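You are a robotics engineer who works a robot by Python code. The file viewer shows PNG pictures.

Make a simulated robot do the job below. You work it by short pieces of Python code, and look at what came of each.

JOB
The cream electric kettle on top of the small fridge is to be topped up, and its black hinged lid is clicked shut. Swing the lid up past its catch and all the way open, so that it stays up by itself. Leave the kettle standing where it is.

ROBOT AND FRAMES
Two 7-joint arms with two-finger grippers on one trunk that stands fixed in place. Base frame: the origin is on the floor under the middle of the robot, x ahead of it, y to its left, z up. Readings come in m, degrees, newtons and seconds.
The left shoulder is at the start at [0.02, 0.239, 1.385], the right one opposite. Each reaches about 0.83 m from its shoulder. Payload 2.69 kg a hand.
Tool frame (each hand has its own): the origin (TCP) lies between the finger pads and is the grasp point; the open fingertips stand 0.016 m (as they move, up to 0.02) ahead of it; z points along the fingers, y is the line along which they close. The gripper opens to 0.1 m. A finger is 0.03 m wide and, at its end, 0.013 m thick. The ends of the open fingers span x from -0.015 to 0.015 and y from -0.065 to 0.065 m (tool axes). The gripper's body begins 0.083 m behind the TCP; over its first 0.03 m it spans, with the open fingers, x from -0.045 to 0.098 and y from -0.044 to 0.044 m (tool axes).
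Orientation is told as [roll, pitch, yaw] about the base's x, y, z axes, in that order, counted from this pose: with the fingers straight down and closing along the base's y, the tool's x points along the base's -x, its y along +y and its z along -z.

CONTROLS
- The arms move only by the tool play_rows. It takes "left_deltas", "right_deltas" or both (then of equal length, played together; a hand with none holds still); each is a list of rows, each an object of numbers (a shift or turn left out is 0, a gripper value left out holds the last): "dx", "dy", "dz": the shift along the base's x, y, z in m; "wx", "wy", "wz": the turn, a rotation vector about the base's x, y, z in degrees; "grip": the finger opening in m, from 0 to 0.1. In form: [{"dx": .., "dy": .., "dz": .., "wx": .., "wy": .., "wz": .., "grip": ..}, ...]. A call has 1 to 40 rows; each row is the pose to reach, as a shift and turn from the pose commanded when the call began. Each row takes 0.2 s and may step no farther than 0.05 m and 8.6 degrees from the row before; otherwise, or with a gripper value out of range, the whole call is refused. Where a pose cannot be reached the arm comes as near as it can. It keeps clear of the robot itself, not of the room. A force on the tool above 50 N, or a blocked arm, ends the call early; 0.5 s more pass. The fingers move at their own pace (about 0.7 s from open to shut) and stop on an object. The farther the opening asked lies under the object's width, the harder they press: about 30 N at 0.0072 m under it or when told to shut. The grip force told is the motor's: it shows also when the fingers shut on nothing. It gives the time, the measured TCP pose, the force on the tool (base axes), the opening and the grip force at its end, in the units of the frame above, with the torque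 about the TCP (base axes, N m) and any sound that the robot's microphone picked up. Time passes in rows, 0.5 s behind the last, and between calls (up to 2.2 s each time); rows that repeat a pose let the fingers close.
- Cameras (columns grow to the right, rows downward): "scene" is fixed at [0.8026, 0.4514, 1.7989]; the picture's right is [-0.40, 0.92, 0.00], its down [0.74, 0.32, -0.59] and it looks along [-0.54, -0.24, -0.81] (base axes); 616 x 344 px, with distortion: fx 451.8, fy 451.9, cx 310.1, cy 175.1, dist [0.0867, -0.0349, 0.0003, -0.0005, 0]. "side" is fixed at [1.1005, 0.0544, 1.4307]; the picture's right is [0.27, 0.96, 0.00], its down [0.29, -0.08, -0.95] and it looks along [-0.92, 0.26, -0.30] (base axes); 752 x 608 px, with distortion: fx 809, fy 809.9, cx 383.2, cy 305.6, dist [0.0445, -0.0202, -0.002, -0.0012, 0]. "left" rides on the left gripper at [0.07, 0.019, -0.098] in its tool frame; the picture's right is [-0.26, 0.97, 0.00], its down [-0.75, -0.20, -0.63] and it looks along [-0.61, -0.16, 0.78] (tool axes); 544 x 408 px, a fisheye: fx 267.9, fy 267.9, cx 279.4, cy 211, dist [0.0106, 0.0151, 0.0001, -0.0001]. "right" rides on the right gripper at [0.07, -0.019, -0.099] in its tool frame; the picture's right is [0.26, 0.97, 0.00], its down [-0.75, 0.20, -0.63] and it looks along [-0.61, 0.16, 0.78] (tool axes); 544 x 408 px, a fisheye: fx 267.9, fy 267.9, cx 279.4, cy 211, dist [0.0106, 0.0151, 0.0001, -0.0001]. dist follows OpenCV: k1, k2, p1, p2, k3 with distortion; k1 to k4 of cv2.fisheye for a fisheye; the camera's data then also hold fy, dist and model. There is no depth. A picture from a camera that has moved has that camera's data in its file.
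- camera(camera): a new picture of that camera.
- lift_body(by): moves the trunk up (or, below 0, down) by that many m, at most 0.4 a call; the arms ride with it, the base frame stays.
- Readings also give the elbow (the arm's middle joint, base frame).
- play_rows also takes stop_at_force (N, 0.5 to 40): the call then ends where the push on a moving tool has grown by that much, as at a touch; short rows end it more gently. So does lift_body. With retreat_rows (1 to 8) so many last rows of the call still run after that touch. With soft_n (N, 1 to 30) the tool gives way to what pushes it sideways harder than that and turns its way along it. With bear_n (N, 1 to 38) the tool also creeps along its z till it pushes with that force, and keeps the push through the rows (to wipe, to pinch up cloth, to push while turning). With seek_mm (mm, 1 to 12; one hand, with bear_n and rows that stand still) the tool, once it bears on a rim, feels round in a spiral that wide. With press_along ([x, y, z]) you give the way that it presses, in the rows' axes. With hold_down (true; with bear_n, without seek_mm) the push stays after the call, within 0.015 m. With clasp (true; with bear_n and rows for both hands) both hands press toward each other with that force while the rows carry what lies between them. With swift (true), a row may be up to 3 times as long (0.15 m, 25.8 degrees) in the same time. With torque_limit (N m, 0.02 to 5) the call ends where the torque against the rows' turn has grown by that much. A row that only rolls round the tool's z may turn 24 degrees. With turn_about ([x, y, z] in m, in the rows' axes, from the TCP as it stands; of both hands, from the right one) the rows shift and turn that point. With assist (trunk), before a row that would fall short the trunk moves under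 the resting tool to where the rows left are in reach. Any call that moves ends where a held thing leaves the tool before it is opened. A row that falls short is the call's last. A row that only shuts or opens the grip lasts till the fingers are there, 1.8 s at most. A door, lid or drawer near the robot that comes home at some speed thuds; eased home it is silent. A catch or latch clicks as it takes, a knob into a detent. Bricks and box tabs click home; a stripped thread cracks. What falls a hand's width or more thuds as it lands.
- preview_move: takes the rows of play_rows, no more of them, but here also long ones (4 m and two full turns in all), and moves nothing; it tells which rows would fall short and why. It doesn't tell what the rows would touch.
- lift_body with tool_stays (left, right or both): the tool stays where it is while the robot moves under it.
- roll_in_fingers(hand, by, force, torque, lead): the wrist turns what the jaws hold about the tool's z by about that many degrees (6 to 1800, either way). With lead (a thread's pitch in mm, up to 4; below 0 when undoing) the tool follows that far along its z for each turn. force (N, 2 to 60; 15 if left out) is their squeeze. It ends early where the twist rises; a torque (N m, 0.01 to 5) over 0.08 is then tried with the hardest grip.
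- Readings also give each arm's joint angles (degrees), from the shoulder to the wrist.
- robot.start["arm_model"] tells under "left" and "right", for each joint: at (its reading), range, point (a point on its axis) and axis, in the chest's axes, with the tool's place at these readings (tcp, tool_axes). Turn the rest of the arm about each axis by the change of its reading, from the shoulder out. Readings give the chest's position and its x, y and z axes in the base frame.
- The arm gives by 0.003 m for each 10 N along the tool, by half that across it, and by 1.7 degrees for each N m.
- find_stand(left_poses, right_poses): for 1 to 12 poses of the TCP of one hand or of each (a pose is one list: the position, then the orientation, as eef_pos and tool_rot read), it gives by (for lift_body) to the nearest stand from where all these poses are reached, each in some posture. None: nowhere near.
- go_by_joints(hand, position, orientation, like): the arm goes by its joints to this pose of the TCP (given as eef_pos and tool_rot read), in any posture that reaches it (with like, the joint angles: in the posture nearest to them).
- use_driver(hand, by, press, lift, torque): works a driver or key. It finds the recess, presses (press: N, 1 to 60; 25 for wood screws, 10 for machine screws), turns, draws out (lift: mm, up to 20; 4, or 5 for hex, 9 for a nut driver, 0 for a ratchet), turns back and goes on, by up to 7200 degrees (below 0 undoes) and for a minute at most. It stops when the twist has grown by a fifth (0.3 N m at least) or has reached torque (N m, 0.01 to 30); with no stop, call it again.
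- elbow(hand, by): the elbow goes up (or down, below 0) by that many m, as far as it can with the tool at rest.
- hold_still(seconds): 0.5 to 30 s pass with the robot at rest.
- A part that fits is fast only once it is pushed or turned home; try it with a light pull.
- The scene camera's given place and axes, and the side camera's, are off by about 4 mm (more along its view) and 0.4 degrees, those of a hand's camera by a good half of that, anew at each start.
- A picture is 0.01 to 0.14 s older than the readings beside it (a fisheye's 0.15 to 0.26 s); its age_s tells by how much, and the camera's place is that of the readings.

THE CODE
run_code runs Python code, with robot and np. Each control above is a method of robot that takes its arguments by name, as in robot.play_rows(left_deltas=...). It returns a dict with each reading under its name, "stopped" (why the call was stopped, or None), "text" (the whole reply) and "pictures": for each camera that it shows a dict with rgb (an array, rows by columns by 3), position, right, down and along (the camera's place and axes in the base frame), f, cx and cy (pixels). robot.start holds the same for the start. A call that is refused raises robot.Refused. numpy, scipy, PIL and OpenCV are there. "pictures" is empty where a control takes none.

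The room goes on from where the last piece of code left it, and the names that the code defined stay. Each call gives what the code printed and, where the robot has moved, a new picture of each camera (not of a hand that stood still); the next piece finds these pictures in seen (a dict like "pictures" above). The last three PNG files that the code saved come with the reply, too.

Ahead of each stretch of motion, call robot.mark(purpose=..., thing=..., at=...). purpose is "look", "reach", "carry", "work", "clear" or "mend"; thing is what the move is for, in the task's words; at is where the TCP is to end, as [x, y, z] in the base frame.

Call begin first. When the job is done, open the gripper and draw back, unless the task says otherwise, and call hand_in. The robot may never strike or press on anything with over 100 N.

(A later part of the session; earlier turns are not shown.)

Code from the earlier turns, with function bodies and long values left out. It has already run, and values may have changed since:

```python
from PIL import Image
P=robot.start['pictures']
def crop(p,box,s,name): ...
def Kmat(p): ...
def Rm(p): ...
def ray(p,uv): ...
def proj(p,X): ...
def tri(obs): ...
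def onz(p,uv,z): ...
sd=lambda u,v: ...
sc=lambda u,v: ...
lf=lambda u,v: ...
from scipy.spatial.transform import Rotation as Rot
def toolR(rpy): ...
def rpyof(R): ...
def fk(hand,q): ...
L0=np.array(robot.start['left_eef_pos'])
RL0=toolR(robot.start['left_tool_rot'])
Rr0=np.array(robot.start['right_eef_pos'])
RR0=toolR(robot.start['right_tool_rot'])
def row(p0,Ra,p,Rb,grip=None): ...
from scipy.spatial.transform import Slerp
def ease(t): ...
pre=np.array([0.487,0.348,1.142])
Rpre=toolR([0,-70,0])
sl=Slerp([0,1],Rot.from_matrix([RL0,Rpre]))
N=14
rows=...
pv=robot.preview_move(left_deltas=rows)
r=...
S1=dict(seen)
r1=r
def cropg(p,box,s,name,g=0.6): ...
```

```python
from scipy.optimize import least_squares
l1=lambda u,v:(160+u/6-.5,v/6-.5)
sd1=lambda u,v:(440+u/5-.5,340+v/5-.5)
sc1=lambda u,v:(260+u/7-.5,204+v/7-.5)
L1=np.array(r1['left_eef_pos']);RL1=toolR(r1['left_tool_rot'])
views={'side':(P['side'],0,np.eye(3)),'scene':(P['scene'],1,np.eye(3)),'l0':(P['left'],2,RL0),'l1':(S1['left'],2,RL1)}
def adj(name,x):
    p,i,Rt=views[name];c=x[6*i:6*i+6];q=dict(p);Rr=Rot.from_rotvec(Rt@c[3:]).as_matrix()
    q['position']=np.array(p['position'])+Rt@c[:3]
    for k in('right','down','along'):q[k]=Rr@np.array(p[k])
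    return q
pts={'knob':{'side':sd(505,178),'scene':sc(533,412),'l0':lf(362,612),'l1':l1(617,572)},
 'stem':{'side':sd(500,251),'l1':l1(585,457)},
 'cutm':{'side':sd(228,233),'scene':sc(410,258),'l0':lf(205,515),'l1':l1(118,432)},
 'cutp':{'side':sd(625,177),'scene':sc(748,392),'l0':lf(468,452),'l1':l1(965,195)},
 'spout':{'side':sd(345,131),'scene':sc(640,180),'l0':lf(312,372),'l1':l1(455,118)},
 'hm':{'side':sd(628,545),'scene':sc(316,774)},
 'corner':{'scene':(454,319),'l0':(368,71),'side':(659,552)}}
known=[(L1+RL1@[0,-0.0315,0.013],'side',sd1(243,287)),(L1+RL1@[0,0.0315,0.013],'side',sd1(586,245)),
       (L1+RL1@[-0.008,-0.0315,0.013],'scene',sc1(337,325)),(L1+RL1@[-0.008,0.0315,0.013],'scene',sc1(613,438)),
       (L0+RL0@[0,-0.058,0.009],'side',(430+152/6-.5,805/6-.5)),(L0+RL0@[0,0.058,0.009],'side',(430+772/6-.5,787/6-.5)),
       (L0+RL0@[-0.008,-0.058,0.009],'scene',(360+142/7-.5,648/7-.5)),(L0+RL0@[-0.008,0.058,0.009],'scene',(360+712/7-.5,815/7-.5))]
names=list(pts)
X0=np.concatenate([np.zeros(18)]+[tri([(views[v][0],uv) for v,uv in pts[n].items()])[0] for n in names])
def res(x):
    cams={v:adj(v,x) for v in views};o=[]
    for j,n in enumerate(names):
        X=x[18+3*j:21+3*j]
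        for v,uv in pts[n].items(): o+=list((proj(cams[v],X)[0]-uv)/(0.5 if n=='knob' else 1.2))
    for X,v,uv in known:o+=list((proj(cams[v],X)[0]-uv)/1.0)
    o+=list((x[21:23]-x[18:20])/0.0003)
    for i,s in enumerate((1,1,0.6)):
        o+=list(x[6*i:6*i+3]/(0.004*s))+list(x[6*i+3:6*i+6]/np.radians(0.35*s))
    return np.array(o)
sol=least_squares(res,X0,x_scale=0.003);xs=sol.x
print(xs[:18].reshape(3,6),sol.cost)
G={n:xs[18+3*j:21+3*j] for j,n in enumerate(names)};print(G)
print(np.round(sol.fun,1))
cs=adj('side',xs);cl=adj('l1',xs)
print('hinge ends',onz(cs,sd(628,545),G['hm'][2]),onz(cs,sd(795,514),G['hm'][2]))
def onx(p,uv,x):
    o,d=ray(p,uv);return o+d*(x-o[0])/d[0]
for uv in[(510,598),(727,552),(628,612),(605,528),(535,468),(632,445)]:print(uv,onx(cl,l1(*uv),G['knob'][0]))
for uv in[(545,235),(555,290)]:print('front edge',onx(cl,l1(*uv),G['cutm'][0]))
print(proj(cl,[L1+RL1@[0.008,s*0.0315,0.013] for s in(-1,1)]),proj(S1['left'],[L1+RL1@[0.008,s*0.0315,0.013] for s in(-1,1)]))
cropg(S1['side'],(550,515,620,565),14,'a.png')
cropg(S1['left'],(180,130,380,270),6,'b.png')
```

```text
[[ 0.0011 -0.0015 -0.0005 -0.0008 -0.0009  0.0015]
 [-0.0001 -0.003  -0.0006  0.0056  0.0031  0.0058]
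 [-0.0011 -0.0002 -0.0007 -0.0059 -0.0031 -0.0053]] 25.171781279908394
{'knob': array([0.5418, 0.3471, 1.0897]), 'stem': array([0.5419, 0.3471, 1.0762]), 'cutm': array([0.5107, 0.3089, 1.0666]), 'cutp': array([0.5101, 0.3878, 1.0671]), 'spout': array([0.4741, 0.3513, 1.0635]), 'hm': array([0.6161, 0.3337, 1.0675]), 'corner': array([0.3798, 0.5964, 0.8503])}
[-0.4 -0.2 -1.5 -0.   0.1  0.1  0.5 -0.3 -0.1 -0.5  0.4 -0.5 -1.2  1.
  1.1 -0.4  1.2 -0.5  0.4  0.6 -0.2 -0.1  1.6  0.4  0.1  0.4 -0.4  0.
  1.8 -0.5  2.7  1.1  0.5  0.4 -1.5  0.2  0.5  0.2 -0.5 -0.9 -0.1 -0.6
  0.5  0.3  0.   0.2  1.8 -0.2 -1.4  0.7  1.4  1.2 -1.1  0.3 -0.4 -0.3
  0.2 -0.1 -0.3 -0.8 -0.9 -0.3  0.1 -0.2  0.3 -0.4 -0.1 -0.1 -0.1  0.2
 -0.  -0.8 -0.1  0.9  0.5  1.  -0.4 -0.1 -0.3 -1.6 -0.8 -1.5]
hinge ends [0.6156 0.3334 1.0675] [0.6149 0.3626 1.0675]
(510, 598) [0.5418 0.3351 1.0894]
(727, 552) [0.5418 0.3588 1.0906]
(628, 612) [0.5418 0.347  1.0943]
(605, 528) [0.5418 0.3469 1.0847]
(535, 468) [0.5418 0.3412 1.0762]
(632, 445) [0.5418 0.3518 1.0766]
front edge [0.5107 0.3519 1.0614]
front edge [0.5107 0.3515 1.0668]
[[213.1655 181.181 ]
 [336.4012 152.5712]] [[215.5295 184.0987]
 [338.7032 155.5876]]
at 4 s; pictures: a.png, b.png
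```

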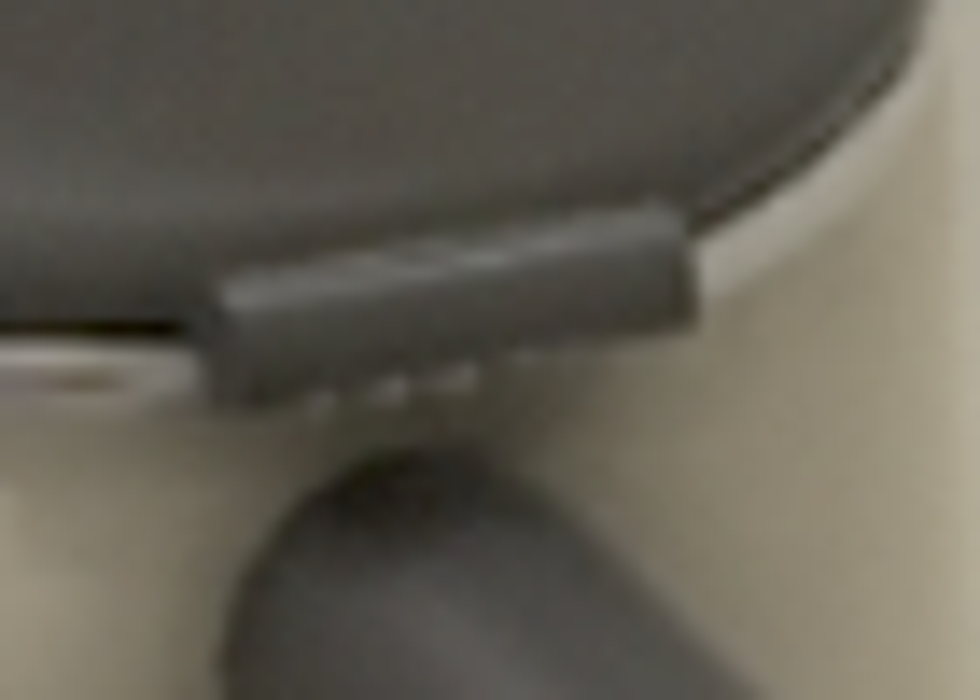

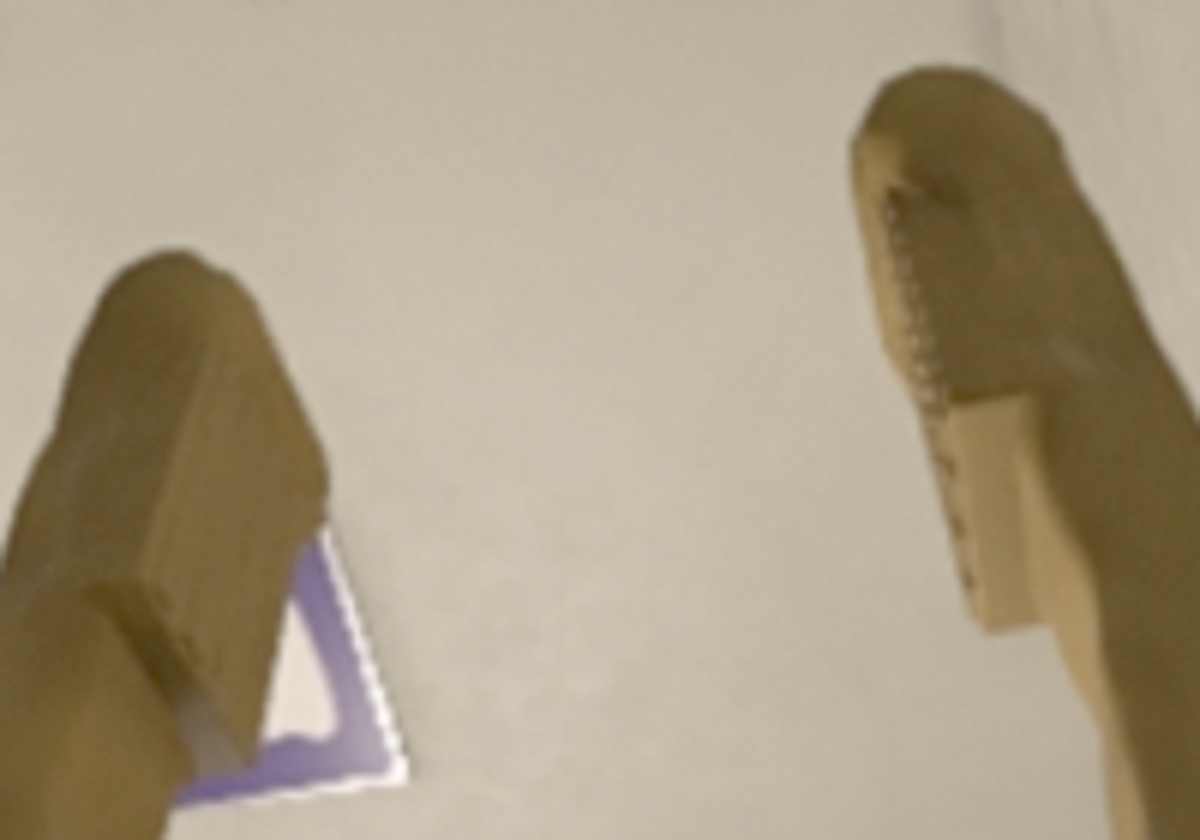

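```python
K=G['knob'].copy();H=np.array([0.6145,0.348,1.0665])
Rg=toolR([0,-70,0]);koff=np.array([0.0065,0,0.004])
g=K-Rg@koff;print(g)
N=7;rows=[]
for i in range(1,N+1):
    s=ease(i/N);rows.append(row(pre,Rpre,pre+(g+np.array([0.0007,-0.0004,0])-pre)*s,Rg,0.04))
robot.mark(purpose='reach',thing='knob of the kettle lid',at=g.tolist())
r=robot.play_rows(left_deltas=rows);print(r['text'])
cmd=g+np.array([0.0007,-0.0004,0]);cmdR=Rg
def look():
    global S
    S={c:robot.camera(camera=c)['pictures'][c] for c in('side','scene','left')}
    cropg(S['side'],(430,370,670,608),4,'a.png');cropg(S['scene'],(250,204,400,344),6,'b.png');cropg(S['left'],(140,40,420,280),4,'c.png')
look()
```

```text
[0.5403 0.3471 1.0972]
time: 5.7
left_eef_pos: [0.5382, 0.3465, 1.0952]
left_tool_rot: [-0.8, -70.1, 0.9]
left_contact_force: [0.4, -0.5, -1.1]
left_moment: [0.02, 0.0, 0.02]
left_gripper_width: 0.04
left_grip_force: 0.0
left_joint angles: [102.5, 57.0, 29.0, 114.0, -26.6, 56.9, -43.6]
left_elbow: [0.2088, 0.4987, 1.4023]
right_eef_pos: [0.3582, 0.0655, 1.3666]
right_tool_rot: [-0.3, 0.0, 0.0]
right_contact_force: [0.5, 0.3, 0.5]
right_moment: [0.02, 0.03, 0.0]
right_gripper_width: 0.1
right_grip_force: 0.0
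right_joint angles: [155.4, -8.5, 51.7, 91.2, -16.3, -67.3, 57.1]
right_elbow: [0.171, -0.1698, 1.6645]
left joints allow a turn about the tool's z of: [200.0, -280.0]
trunk travel left (down, up): [-0.612, 0.078]
chest position: [0.0227, -0.0001, 1.3843]
chest axes: [[0.9999, -0.0002, -0.0172], [0.0002, 1.0, -0.0002], [0.0172, 0.0002, 0.9999]]
at 6 s; pictures: scene, left, side, a.png, b.png, c.png
```

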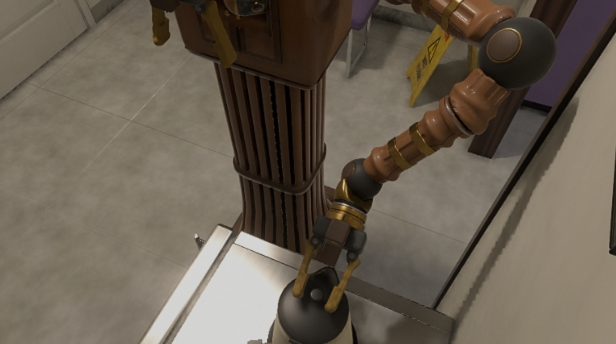

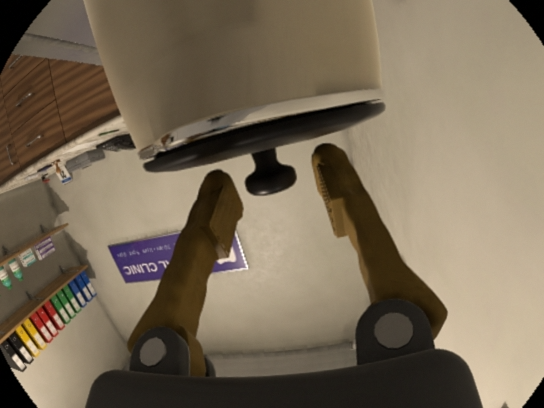

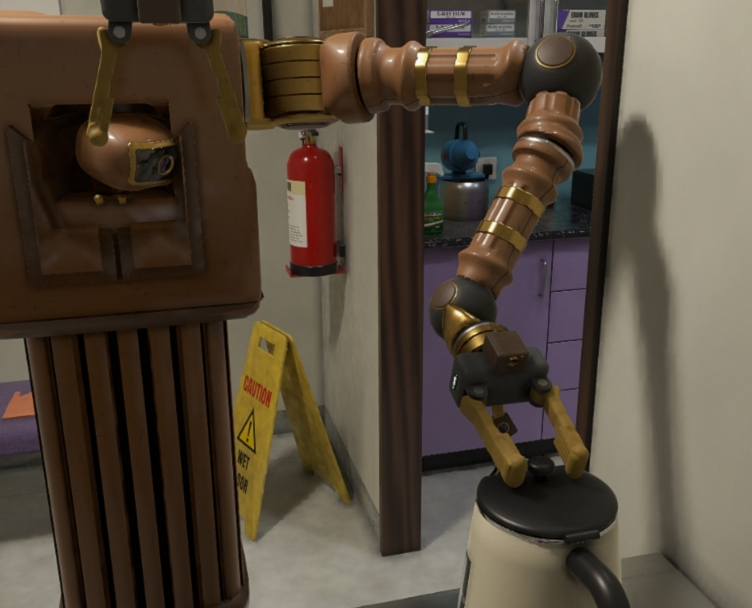

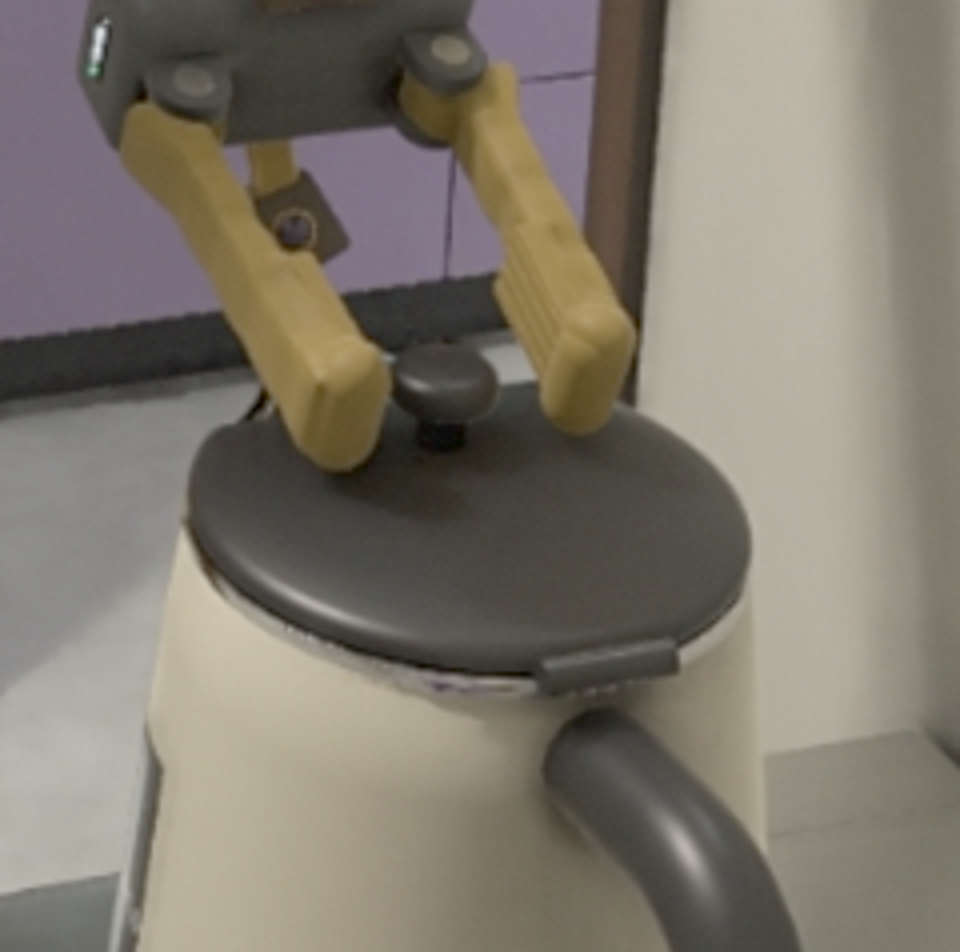

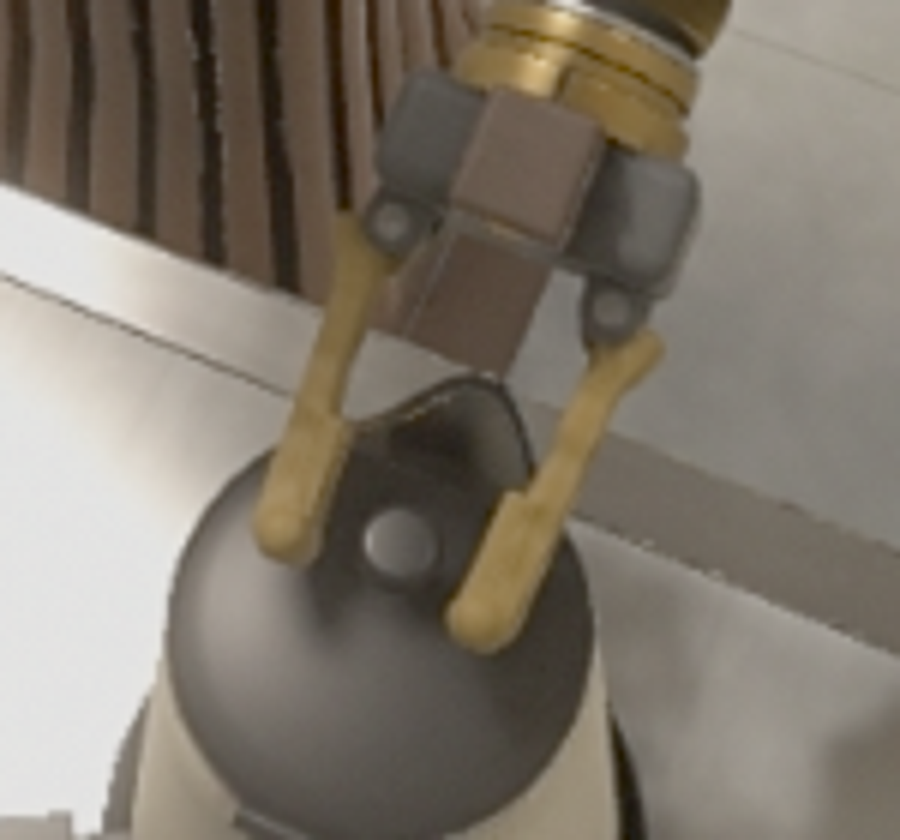

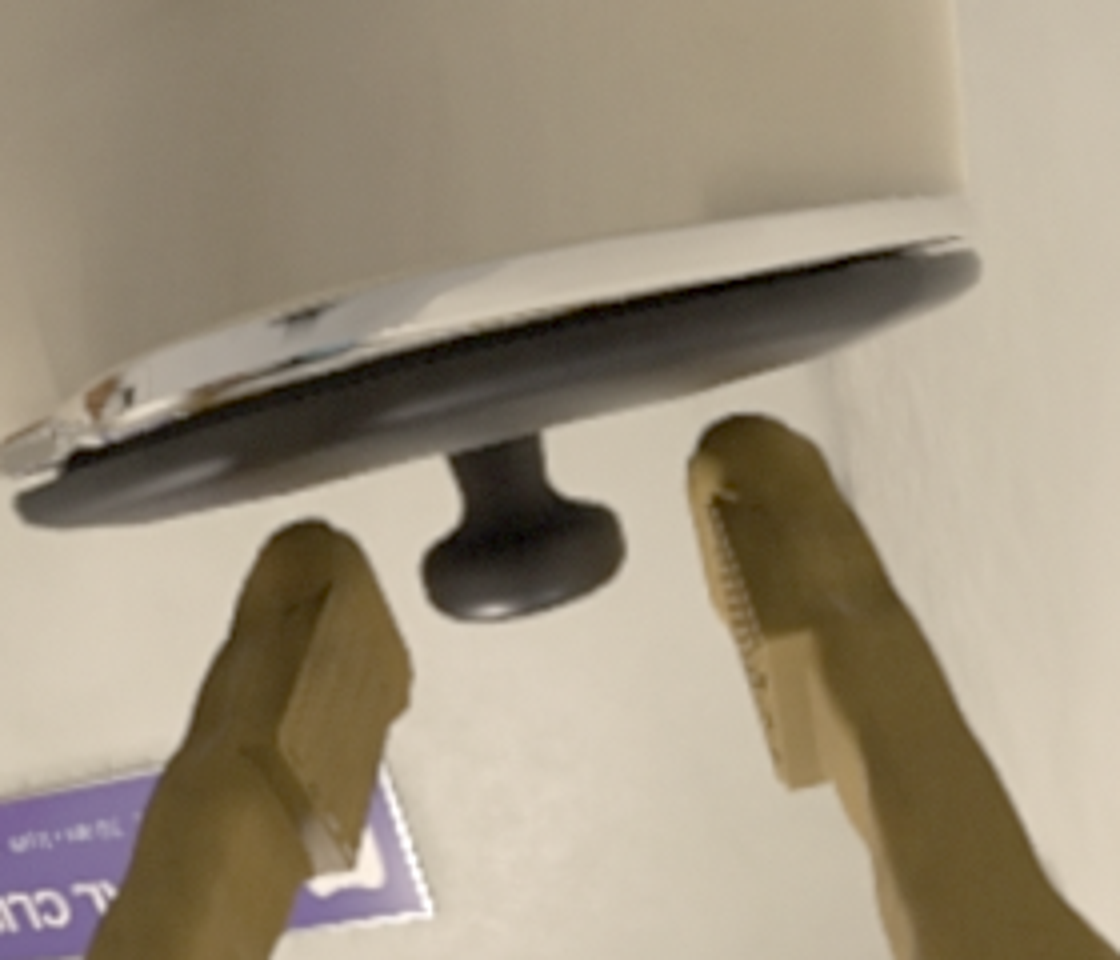

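```python
L2=np.array(r['left_eef_pos']);RL2=toolR(r['left_tool_rot'])
views['l2']=(S['left'],2,RL2);c2=adj('l2',xs)
l2=lambda u,v:(140+u/4-.5,40+v/4-.5)
k2=onx(c2,l2(524,560),K[0]);print(k2,'tool',RL2.T@(k2-L2),RL2.T@(K-L2))
if abs((RL2.T@(k2-L2))[1])<0.0015:
    robot.mark(purpose='reach',thing='knob of the kettle lid',at=L2.tolist())
    r=robot.play_rows(left_deltas=[{'grip':0.0195}]);print(r['text'])
    look()
```

```text
[0.5418 0.3456 1.0904] tool [ 0.0033 -0.0009  0.0051] [0.0039 0.0006 0.0053]
time: 6.7
left_eef_pos: [0.5382, 0.3465, 1.0953]
left_tool_rot: [0.2, -69.9, 0.0]
left_contact_force: [-0.5, 1.6, -0.4]
left_mean force: [-0.14, 0.68, -0.04]
left_moment: [0.03, -0.04, 0.0]
left_gripper_width: 0.0198
left_grip_force: 2.6
left_joint angles: [102.8, 56.8, 28.8, 114.1, -26.0, 57.0, -44.0]
left_elbow: [0.2086, 0.5027, 1.4027]
right_eef_pos: [0.3584, 0.0657, 1.3665]
right_tool_rot: [-0.3, 0.0, 0.0]
right_contact_force: [0.3, -0.1, 0.7]
right_mean force: [0.18, 0.17, -0.27]
right_moment: [0.0, 0.04, -0.01]
right_gripper_width: 0.1
right_grip_force: 0.0
right_joint angles: [155.4, -8.5, 51.7, 91.2, -16.3, -67.3, 57.1]
right_elbow: [0.171, -0.1698, 1.6645]
left joints allow a turn about the tool's z of: [200.0, -280.0]
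trunk travel left (down, up): [-0.612, 0.078]
chest position: [0.0228, -0.0, 1.3843]
chest axes: [[0.9999, -0.0002, -0.0173], [0.0001, 1.0, -0.0003], [0.0173, 0.0003, 0.9999]]
at 7 s; pictures: scene, left, side, a.png, b.png, c.png
```

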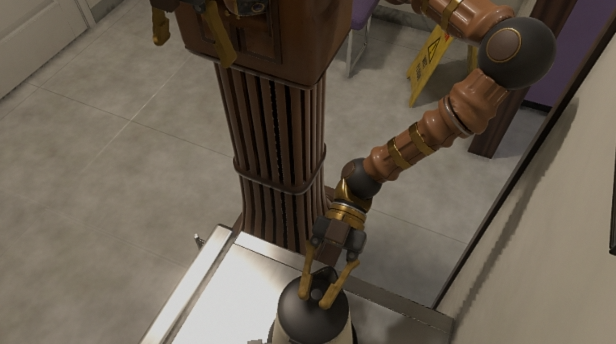

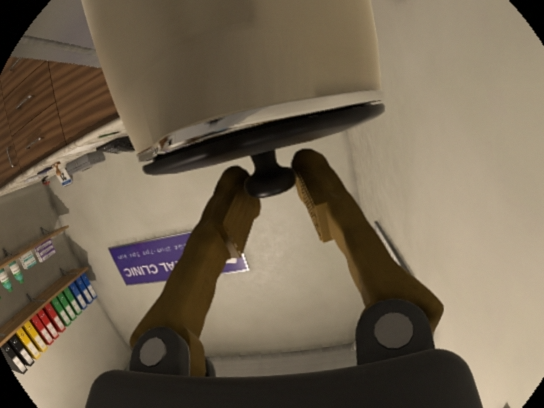

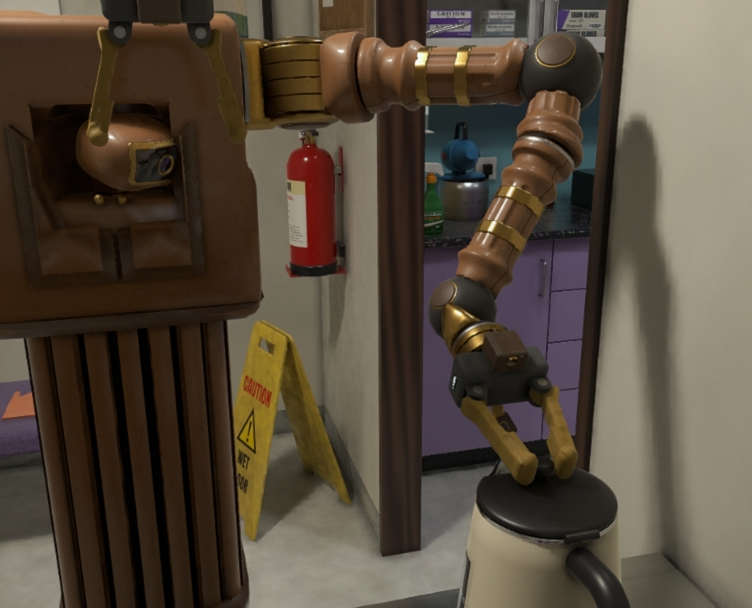

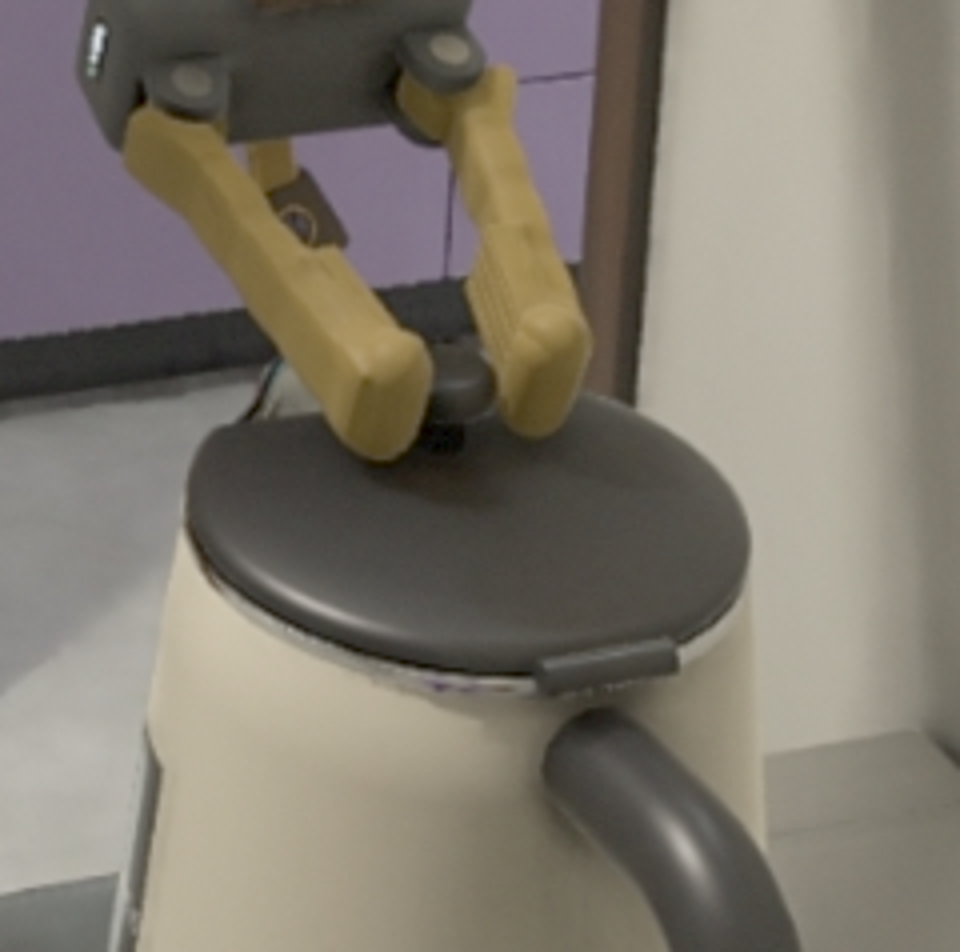

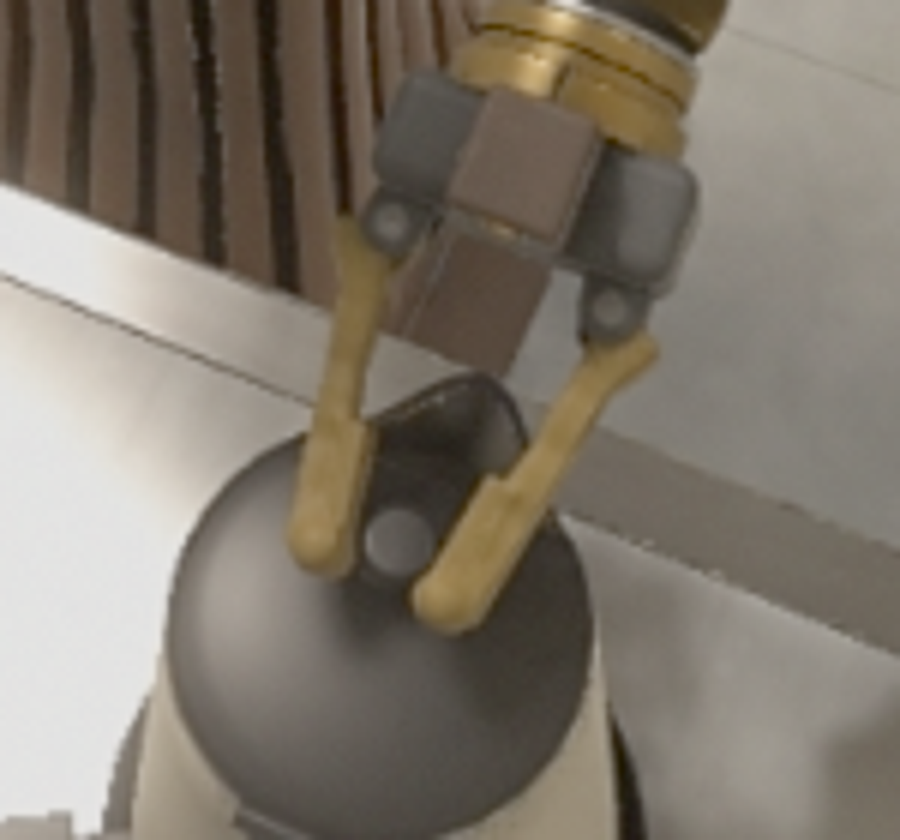

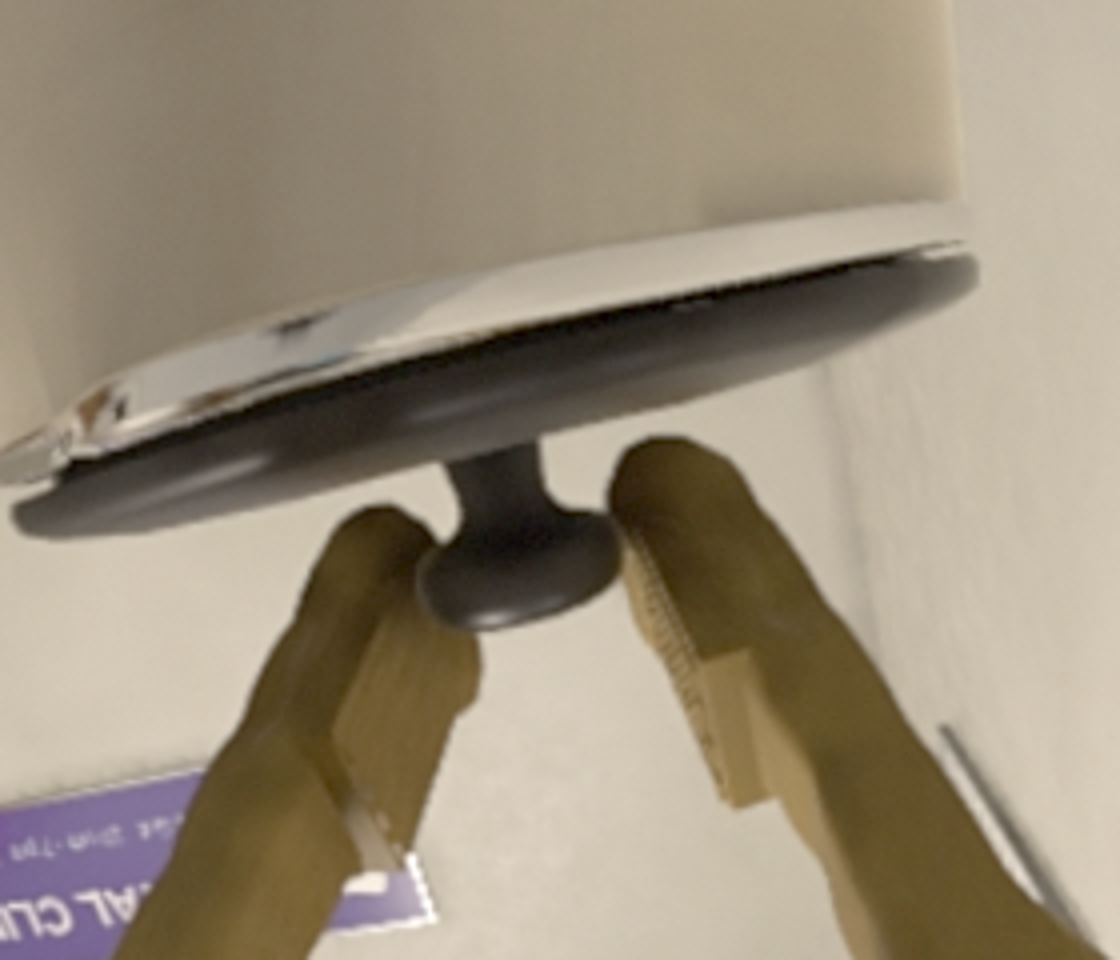

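```python
L2=np.array(r['left_eef_pos']);koff=Rg.T@(K-L2)
def Ry(a):return Rot.from_euler('y',a,degrees=True).as_matrix()
def pose(th,ph):
    R=toolR([0,ph,0]);return H+Ry(th)@(K-H)-R@koff,R
p0,Ra=pose(0,-70)
rows=[{'grip':0.0163}]+[row(p0,Ra,*pose(t,-70+t)) for t in(1.5,3,5,7,9,11,13,15)]
robot.mark(purpose='work',thing='kettle lid, up past its catch',at=pose(15,-55)[0].tolist())
r=robot.play_rows(left_deltas=rows,stop_at_force=11);print(r['text'])
look()
```

```text
time: 9.2
left_eef_pos: [0.5492, 0.3486, 1.1131]
left_tool_rot: [-0.5, -55.1, 0.3]
left_contact_force: [0.5, 1.5, -1.7]
left_moment: [0.01, 0.01, -0.02]
left_gripper_width: 0.0197
left_grip_force: 11.7
left_joint angles: [118.8, 51.9, 20.6, 114.6, -2.3, 40.9, -52.7]
left_elbow: [0.2127, 0.4879, 1.463]
right_eef_pos: [0.3591, 0.066, 1.365]
right_tool_rot: [-0.3, 0.0, 0.0]
right_contact_force: [-0.2, -0.4, 0.1]
right_moment: [-0.04, -0.01, 0.02]
right_gripper_width: 0.1
right_grip_force: 0.0
right_joint angles: [155.4, -8.5, 51.6, 91.1, -16.3, -67.3, 57.1]
right_elbow: [0.171, -0.1698, 1.6645]
left joints allow a turn about the tool's z of: [180.0, -300.0]
trunk travel left (down, up): [-0.612, 0.078]
chest position: [0.025, 0.0004, 1.3859]
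chest axes: [[0.9998, -0.0001, -0.0177], [0.0001, 1.0, -0.0001], [0.0177, 0.0001, 0.9998]]
at 9 s; pictures: scene, left, side, a.png, b.png, c.png
```

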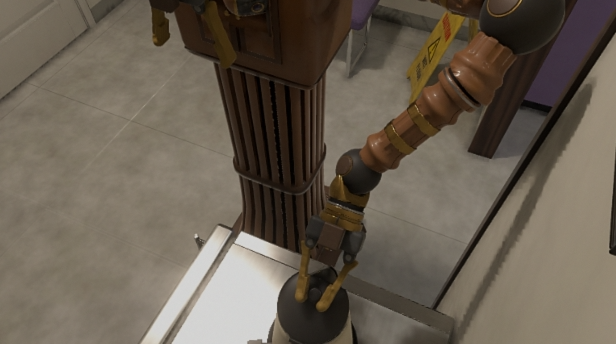

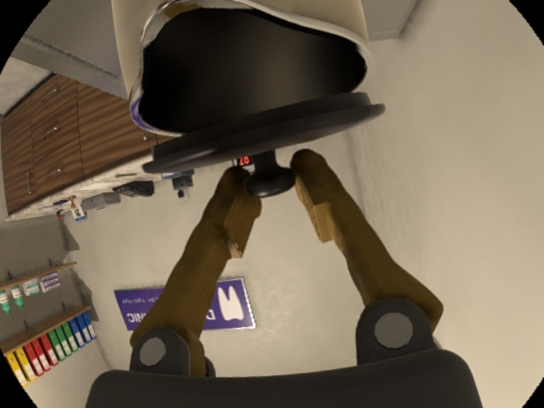

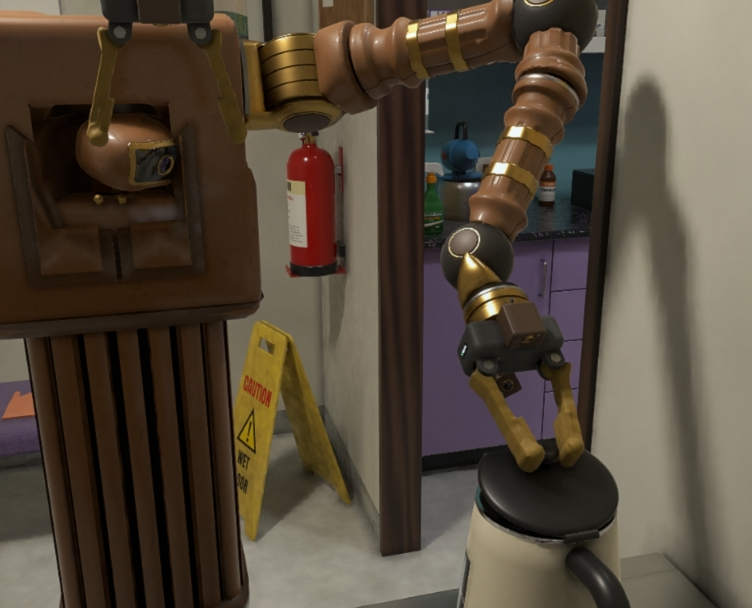

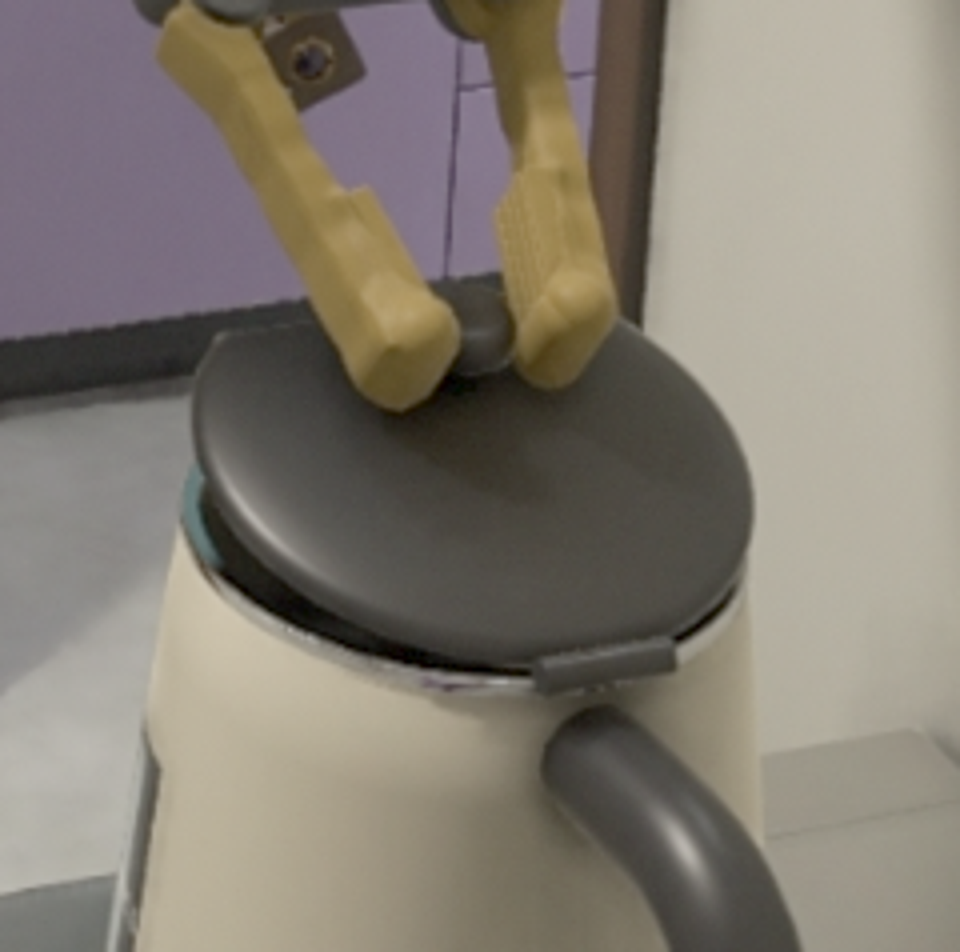

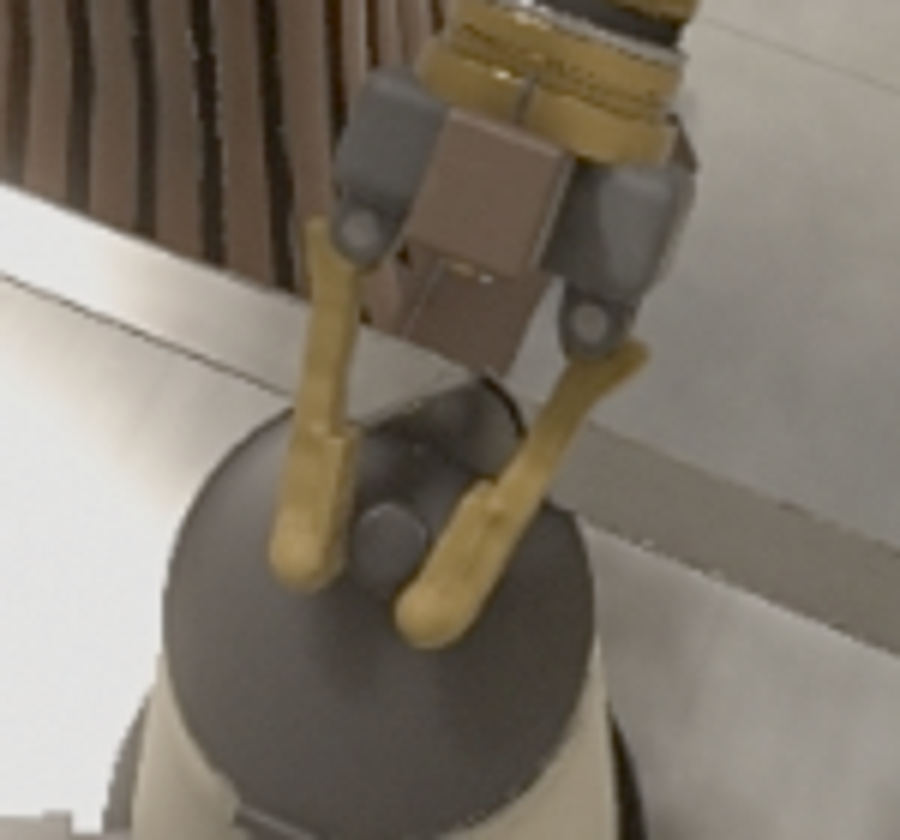

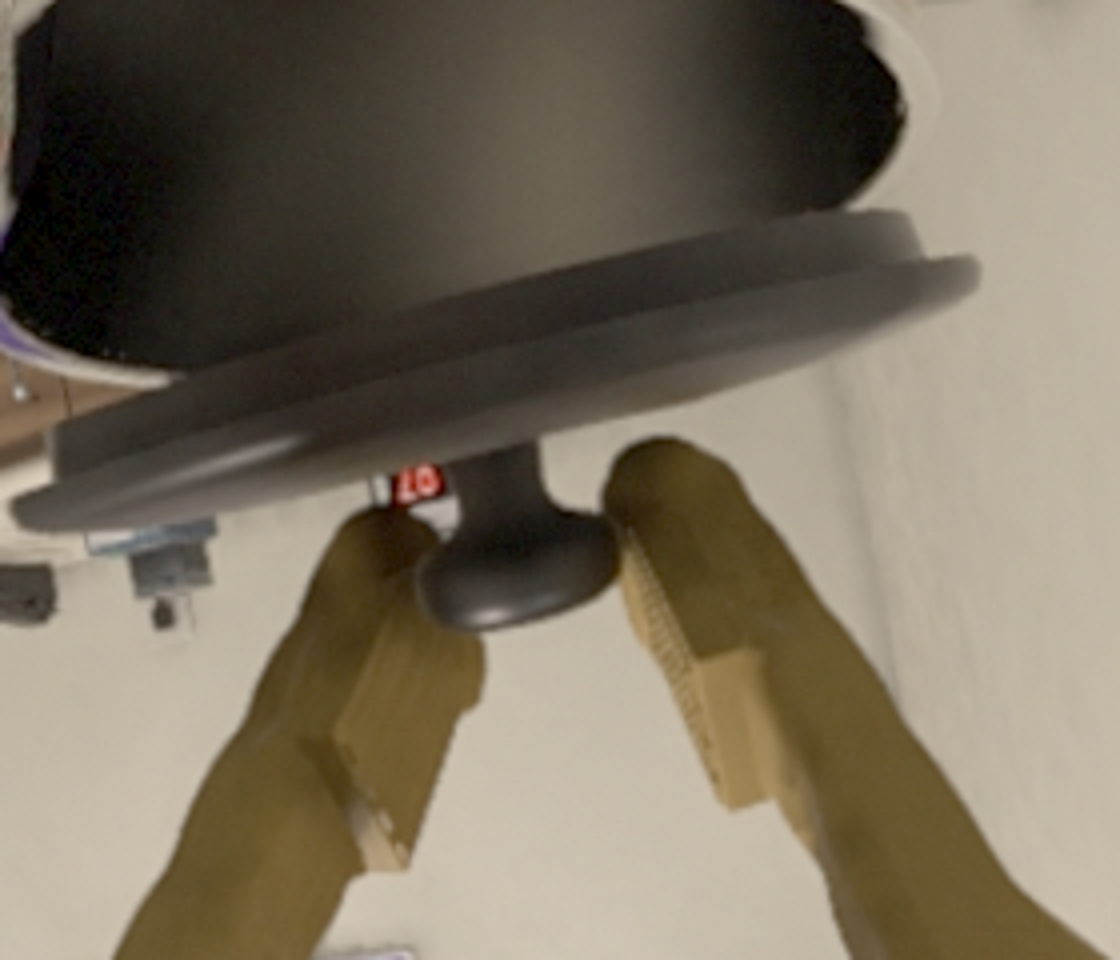

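```python
p0,Ra=pose(15,-55);print(p0)
ths=np.linspace(15,80,17)[1:]
phi=lambda t:-55+(t-15)*(44/65)
rows=[row(p0,Ra,*pose(t,phi(t))) for t in ths]
pv=robot.preview_move(left_deltas=rows+[row(p0,Ra,*pose(88,-8)),row(p0,Ra,*pose(96,-6))]);print(pv['text'])
if 'every row' in pv['text']:
    robot.mark(purpose='work',thing='kettle lid, swung open',at=pose(80,-11)[0].tolist())
    r=robot.play_rows(left_deltas=rows,stop_at_force=6);print(r['text'],pose(80,-11)[0])
    look()
```

```text
[0.5483 0.3465 1.1141]
every row is in reach
time: 12.7
left_eef_pos: [0.5988, 0.346, 1.1464]
left_tool_rot: [-0.1, -24.7, -0.4]
left_contact_force: [1.0, -0.1, -6.6]
left_moment: [0.01, -0.04, -0.06]
left_gripper_width: 0.0187
left_grip_force: 9.5
left_joint angles: [127.4, 6.1, -12.3, 89.1, 41.2, -16.8, -48.7]
left_elbow: [0.2899, 0.2776, 1.5556]
right_eef_pos: [0.3596, 0.0654, 1.3645]
right_tool_rot: [-0.3, 0.0, 0.0]
right_contact_force: [0.2, -0.5, -0.5]
right_moment: [-0.03, -0.01, -0.02]
right_gripper_width: 0.1
right_grip_force: 0.2
right_joint angles: [155.5, -8.4, 51.6, 91.4, -16.3, -67.2, 57.1]
right_elbow: [0.1673, -0.1687, 1.6644]
left joints allow a turn about the tool's z of: [200.0, -230.0]
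trunk travel left (down, up): [-0.611, 0.079]
chest position: [0.0241, 0.001, 1.3837]
chest axes: [[0.9998, -0.0001, -0.018], [0.0001, 1.0, -0.0004], [0.018, 0.0004, 0.9998]]
stopped in row 13 (left hand): the force on the tool changed by as much as was asked; the commanded pose now lies on the row's line, as far along as the tool got [0.6277 0.3465 1.1481]
at 13 s; pictures: scene, left, side, a.png, b.png, c.png
```

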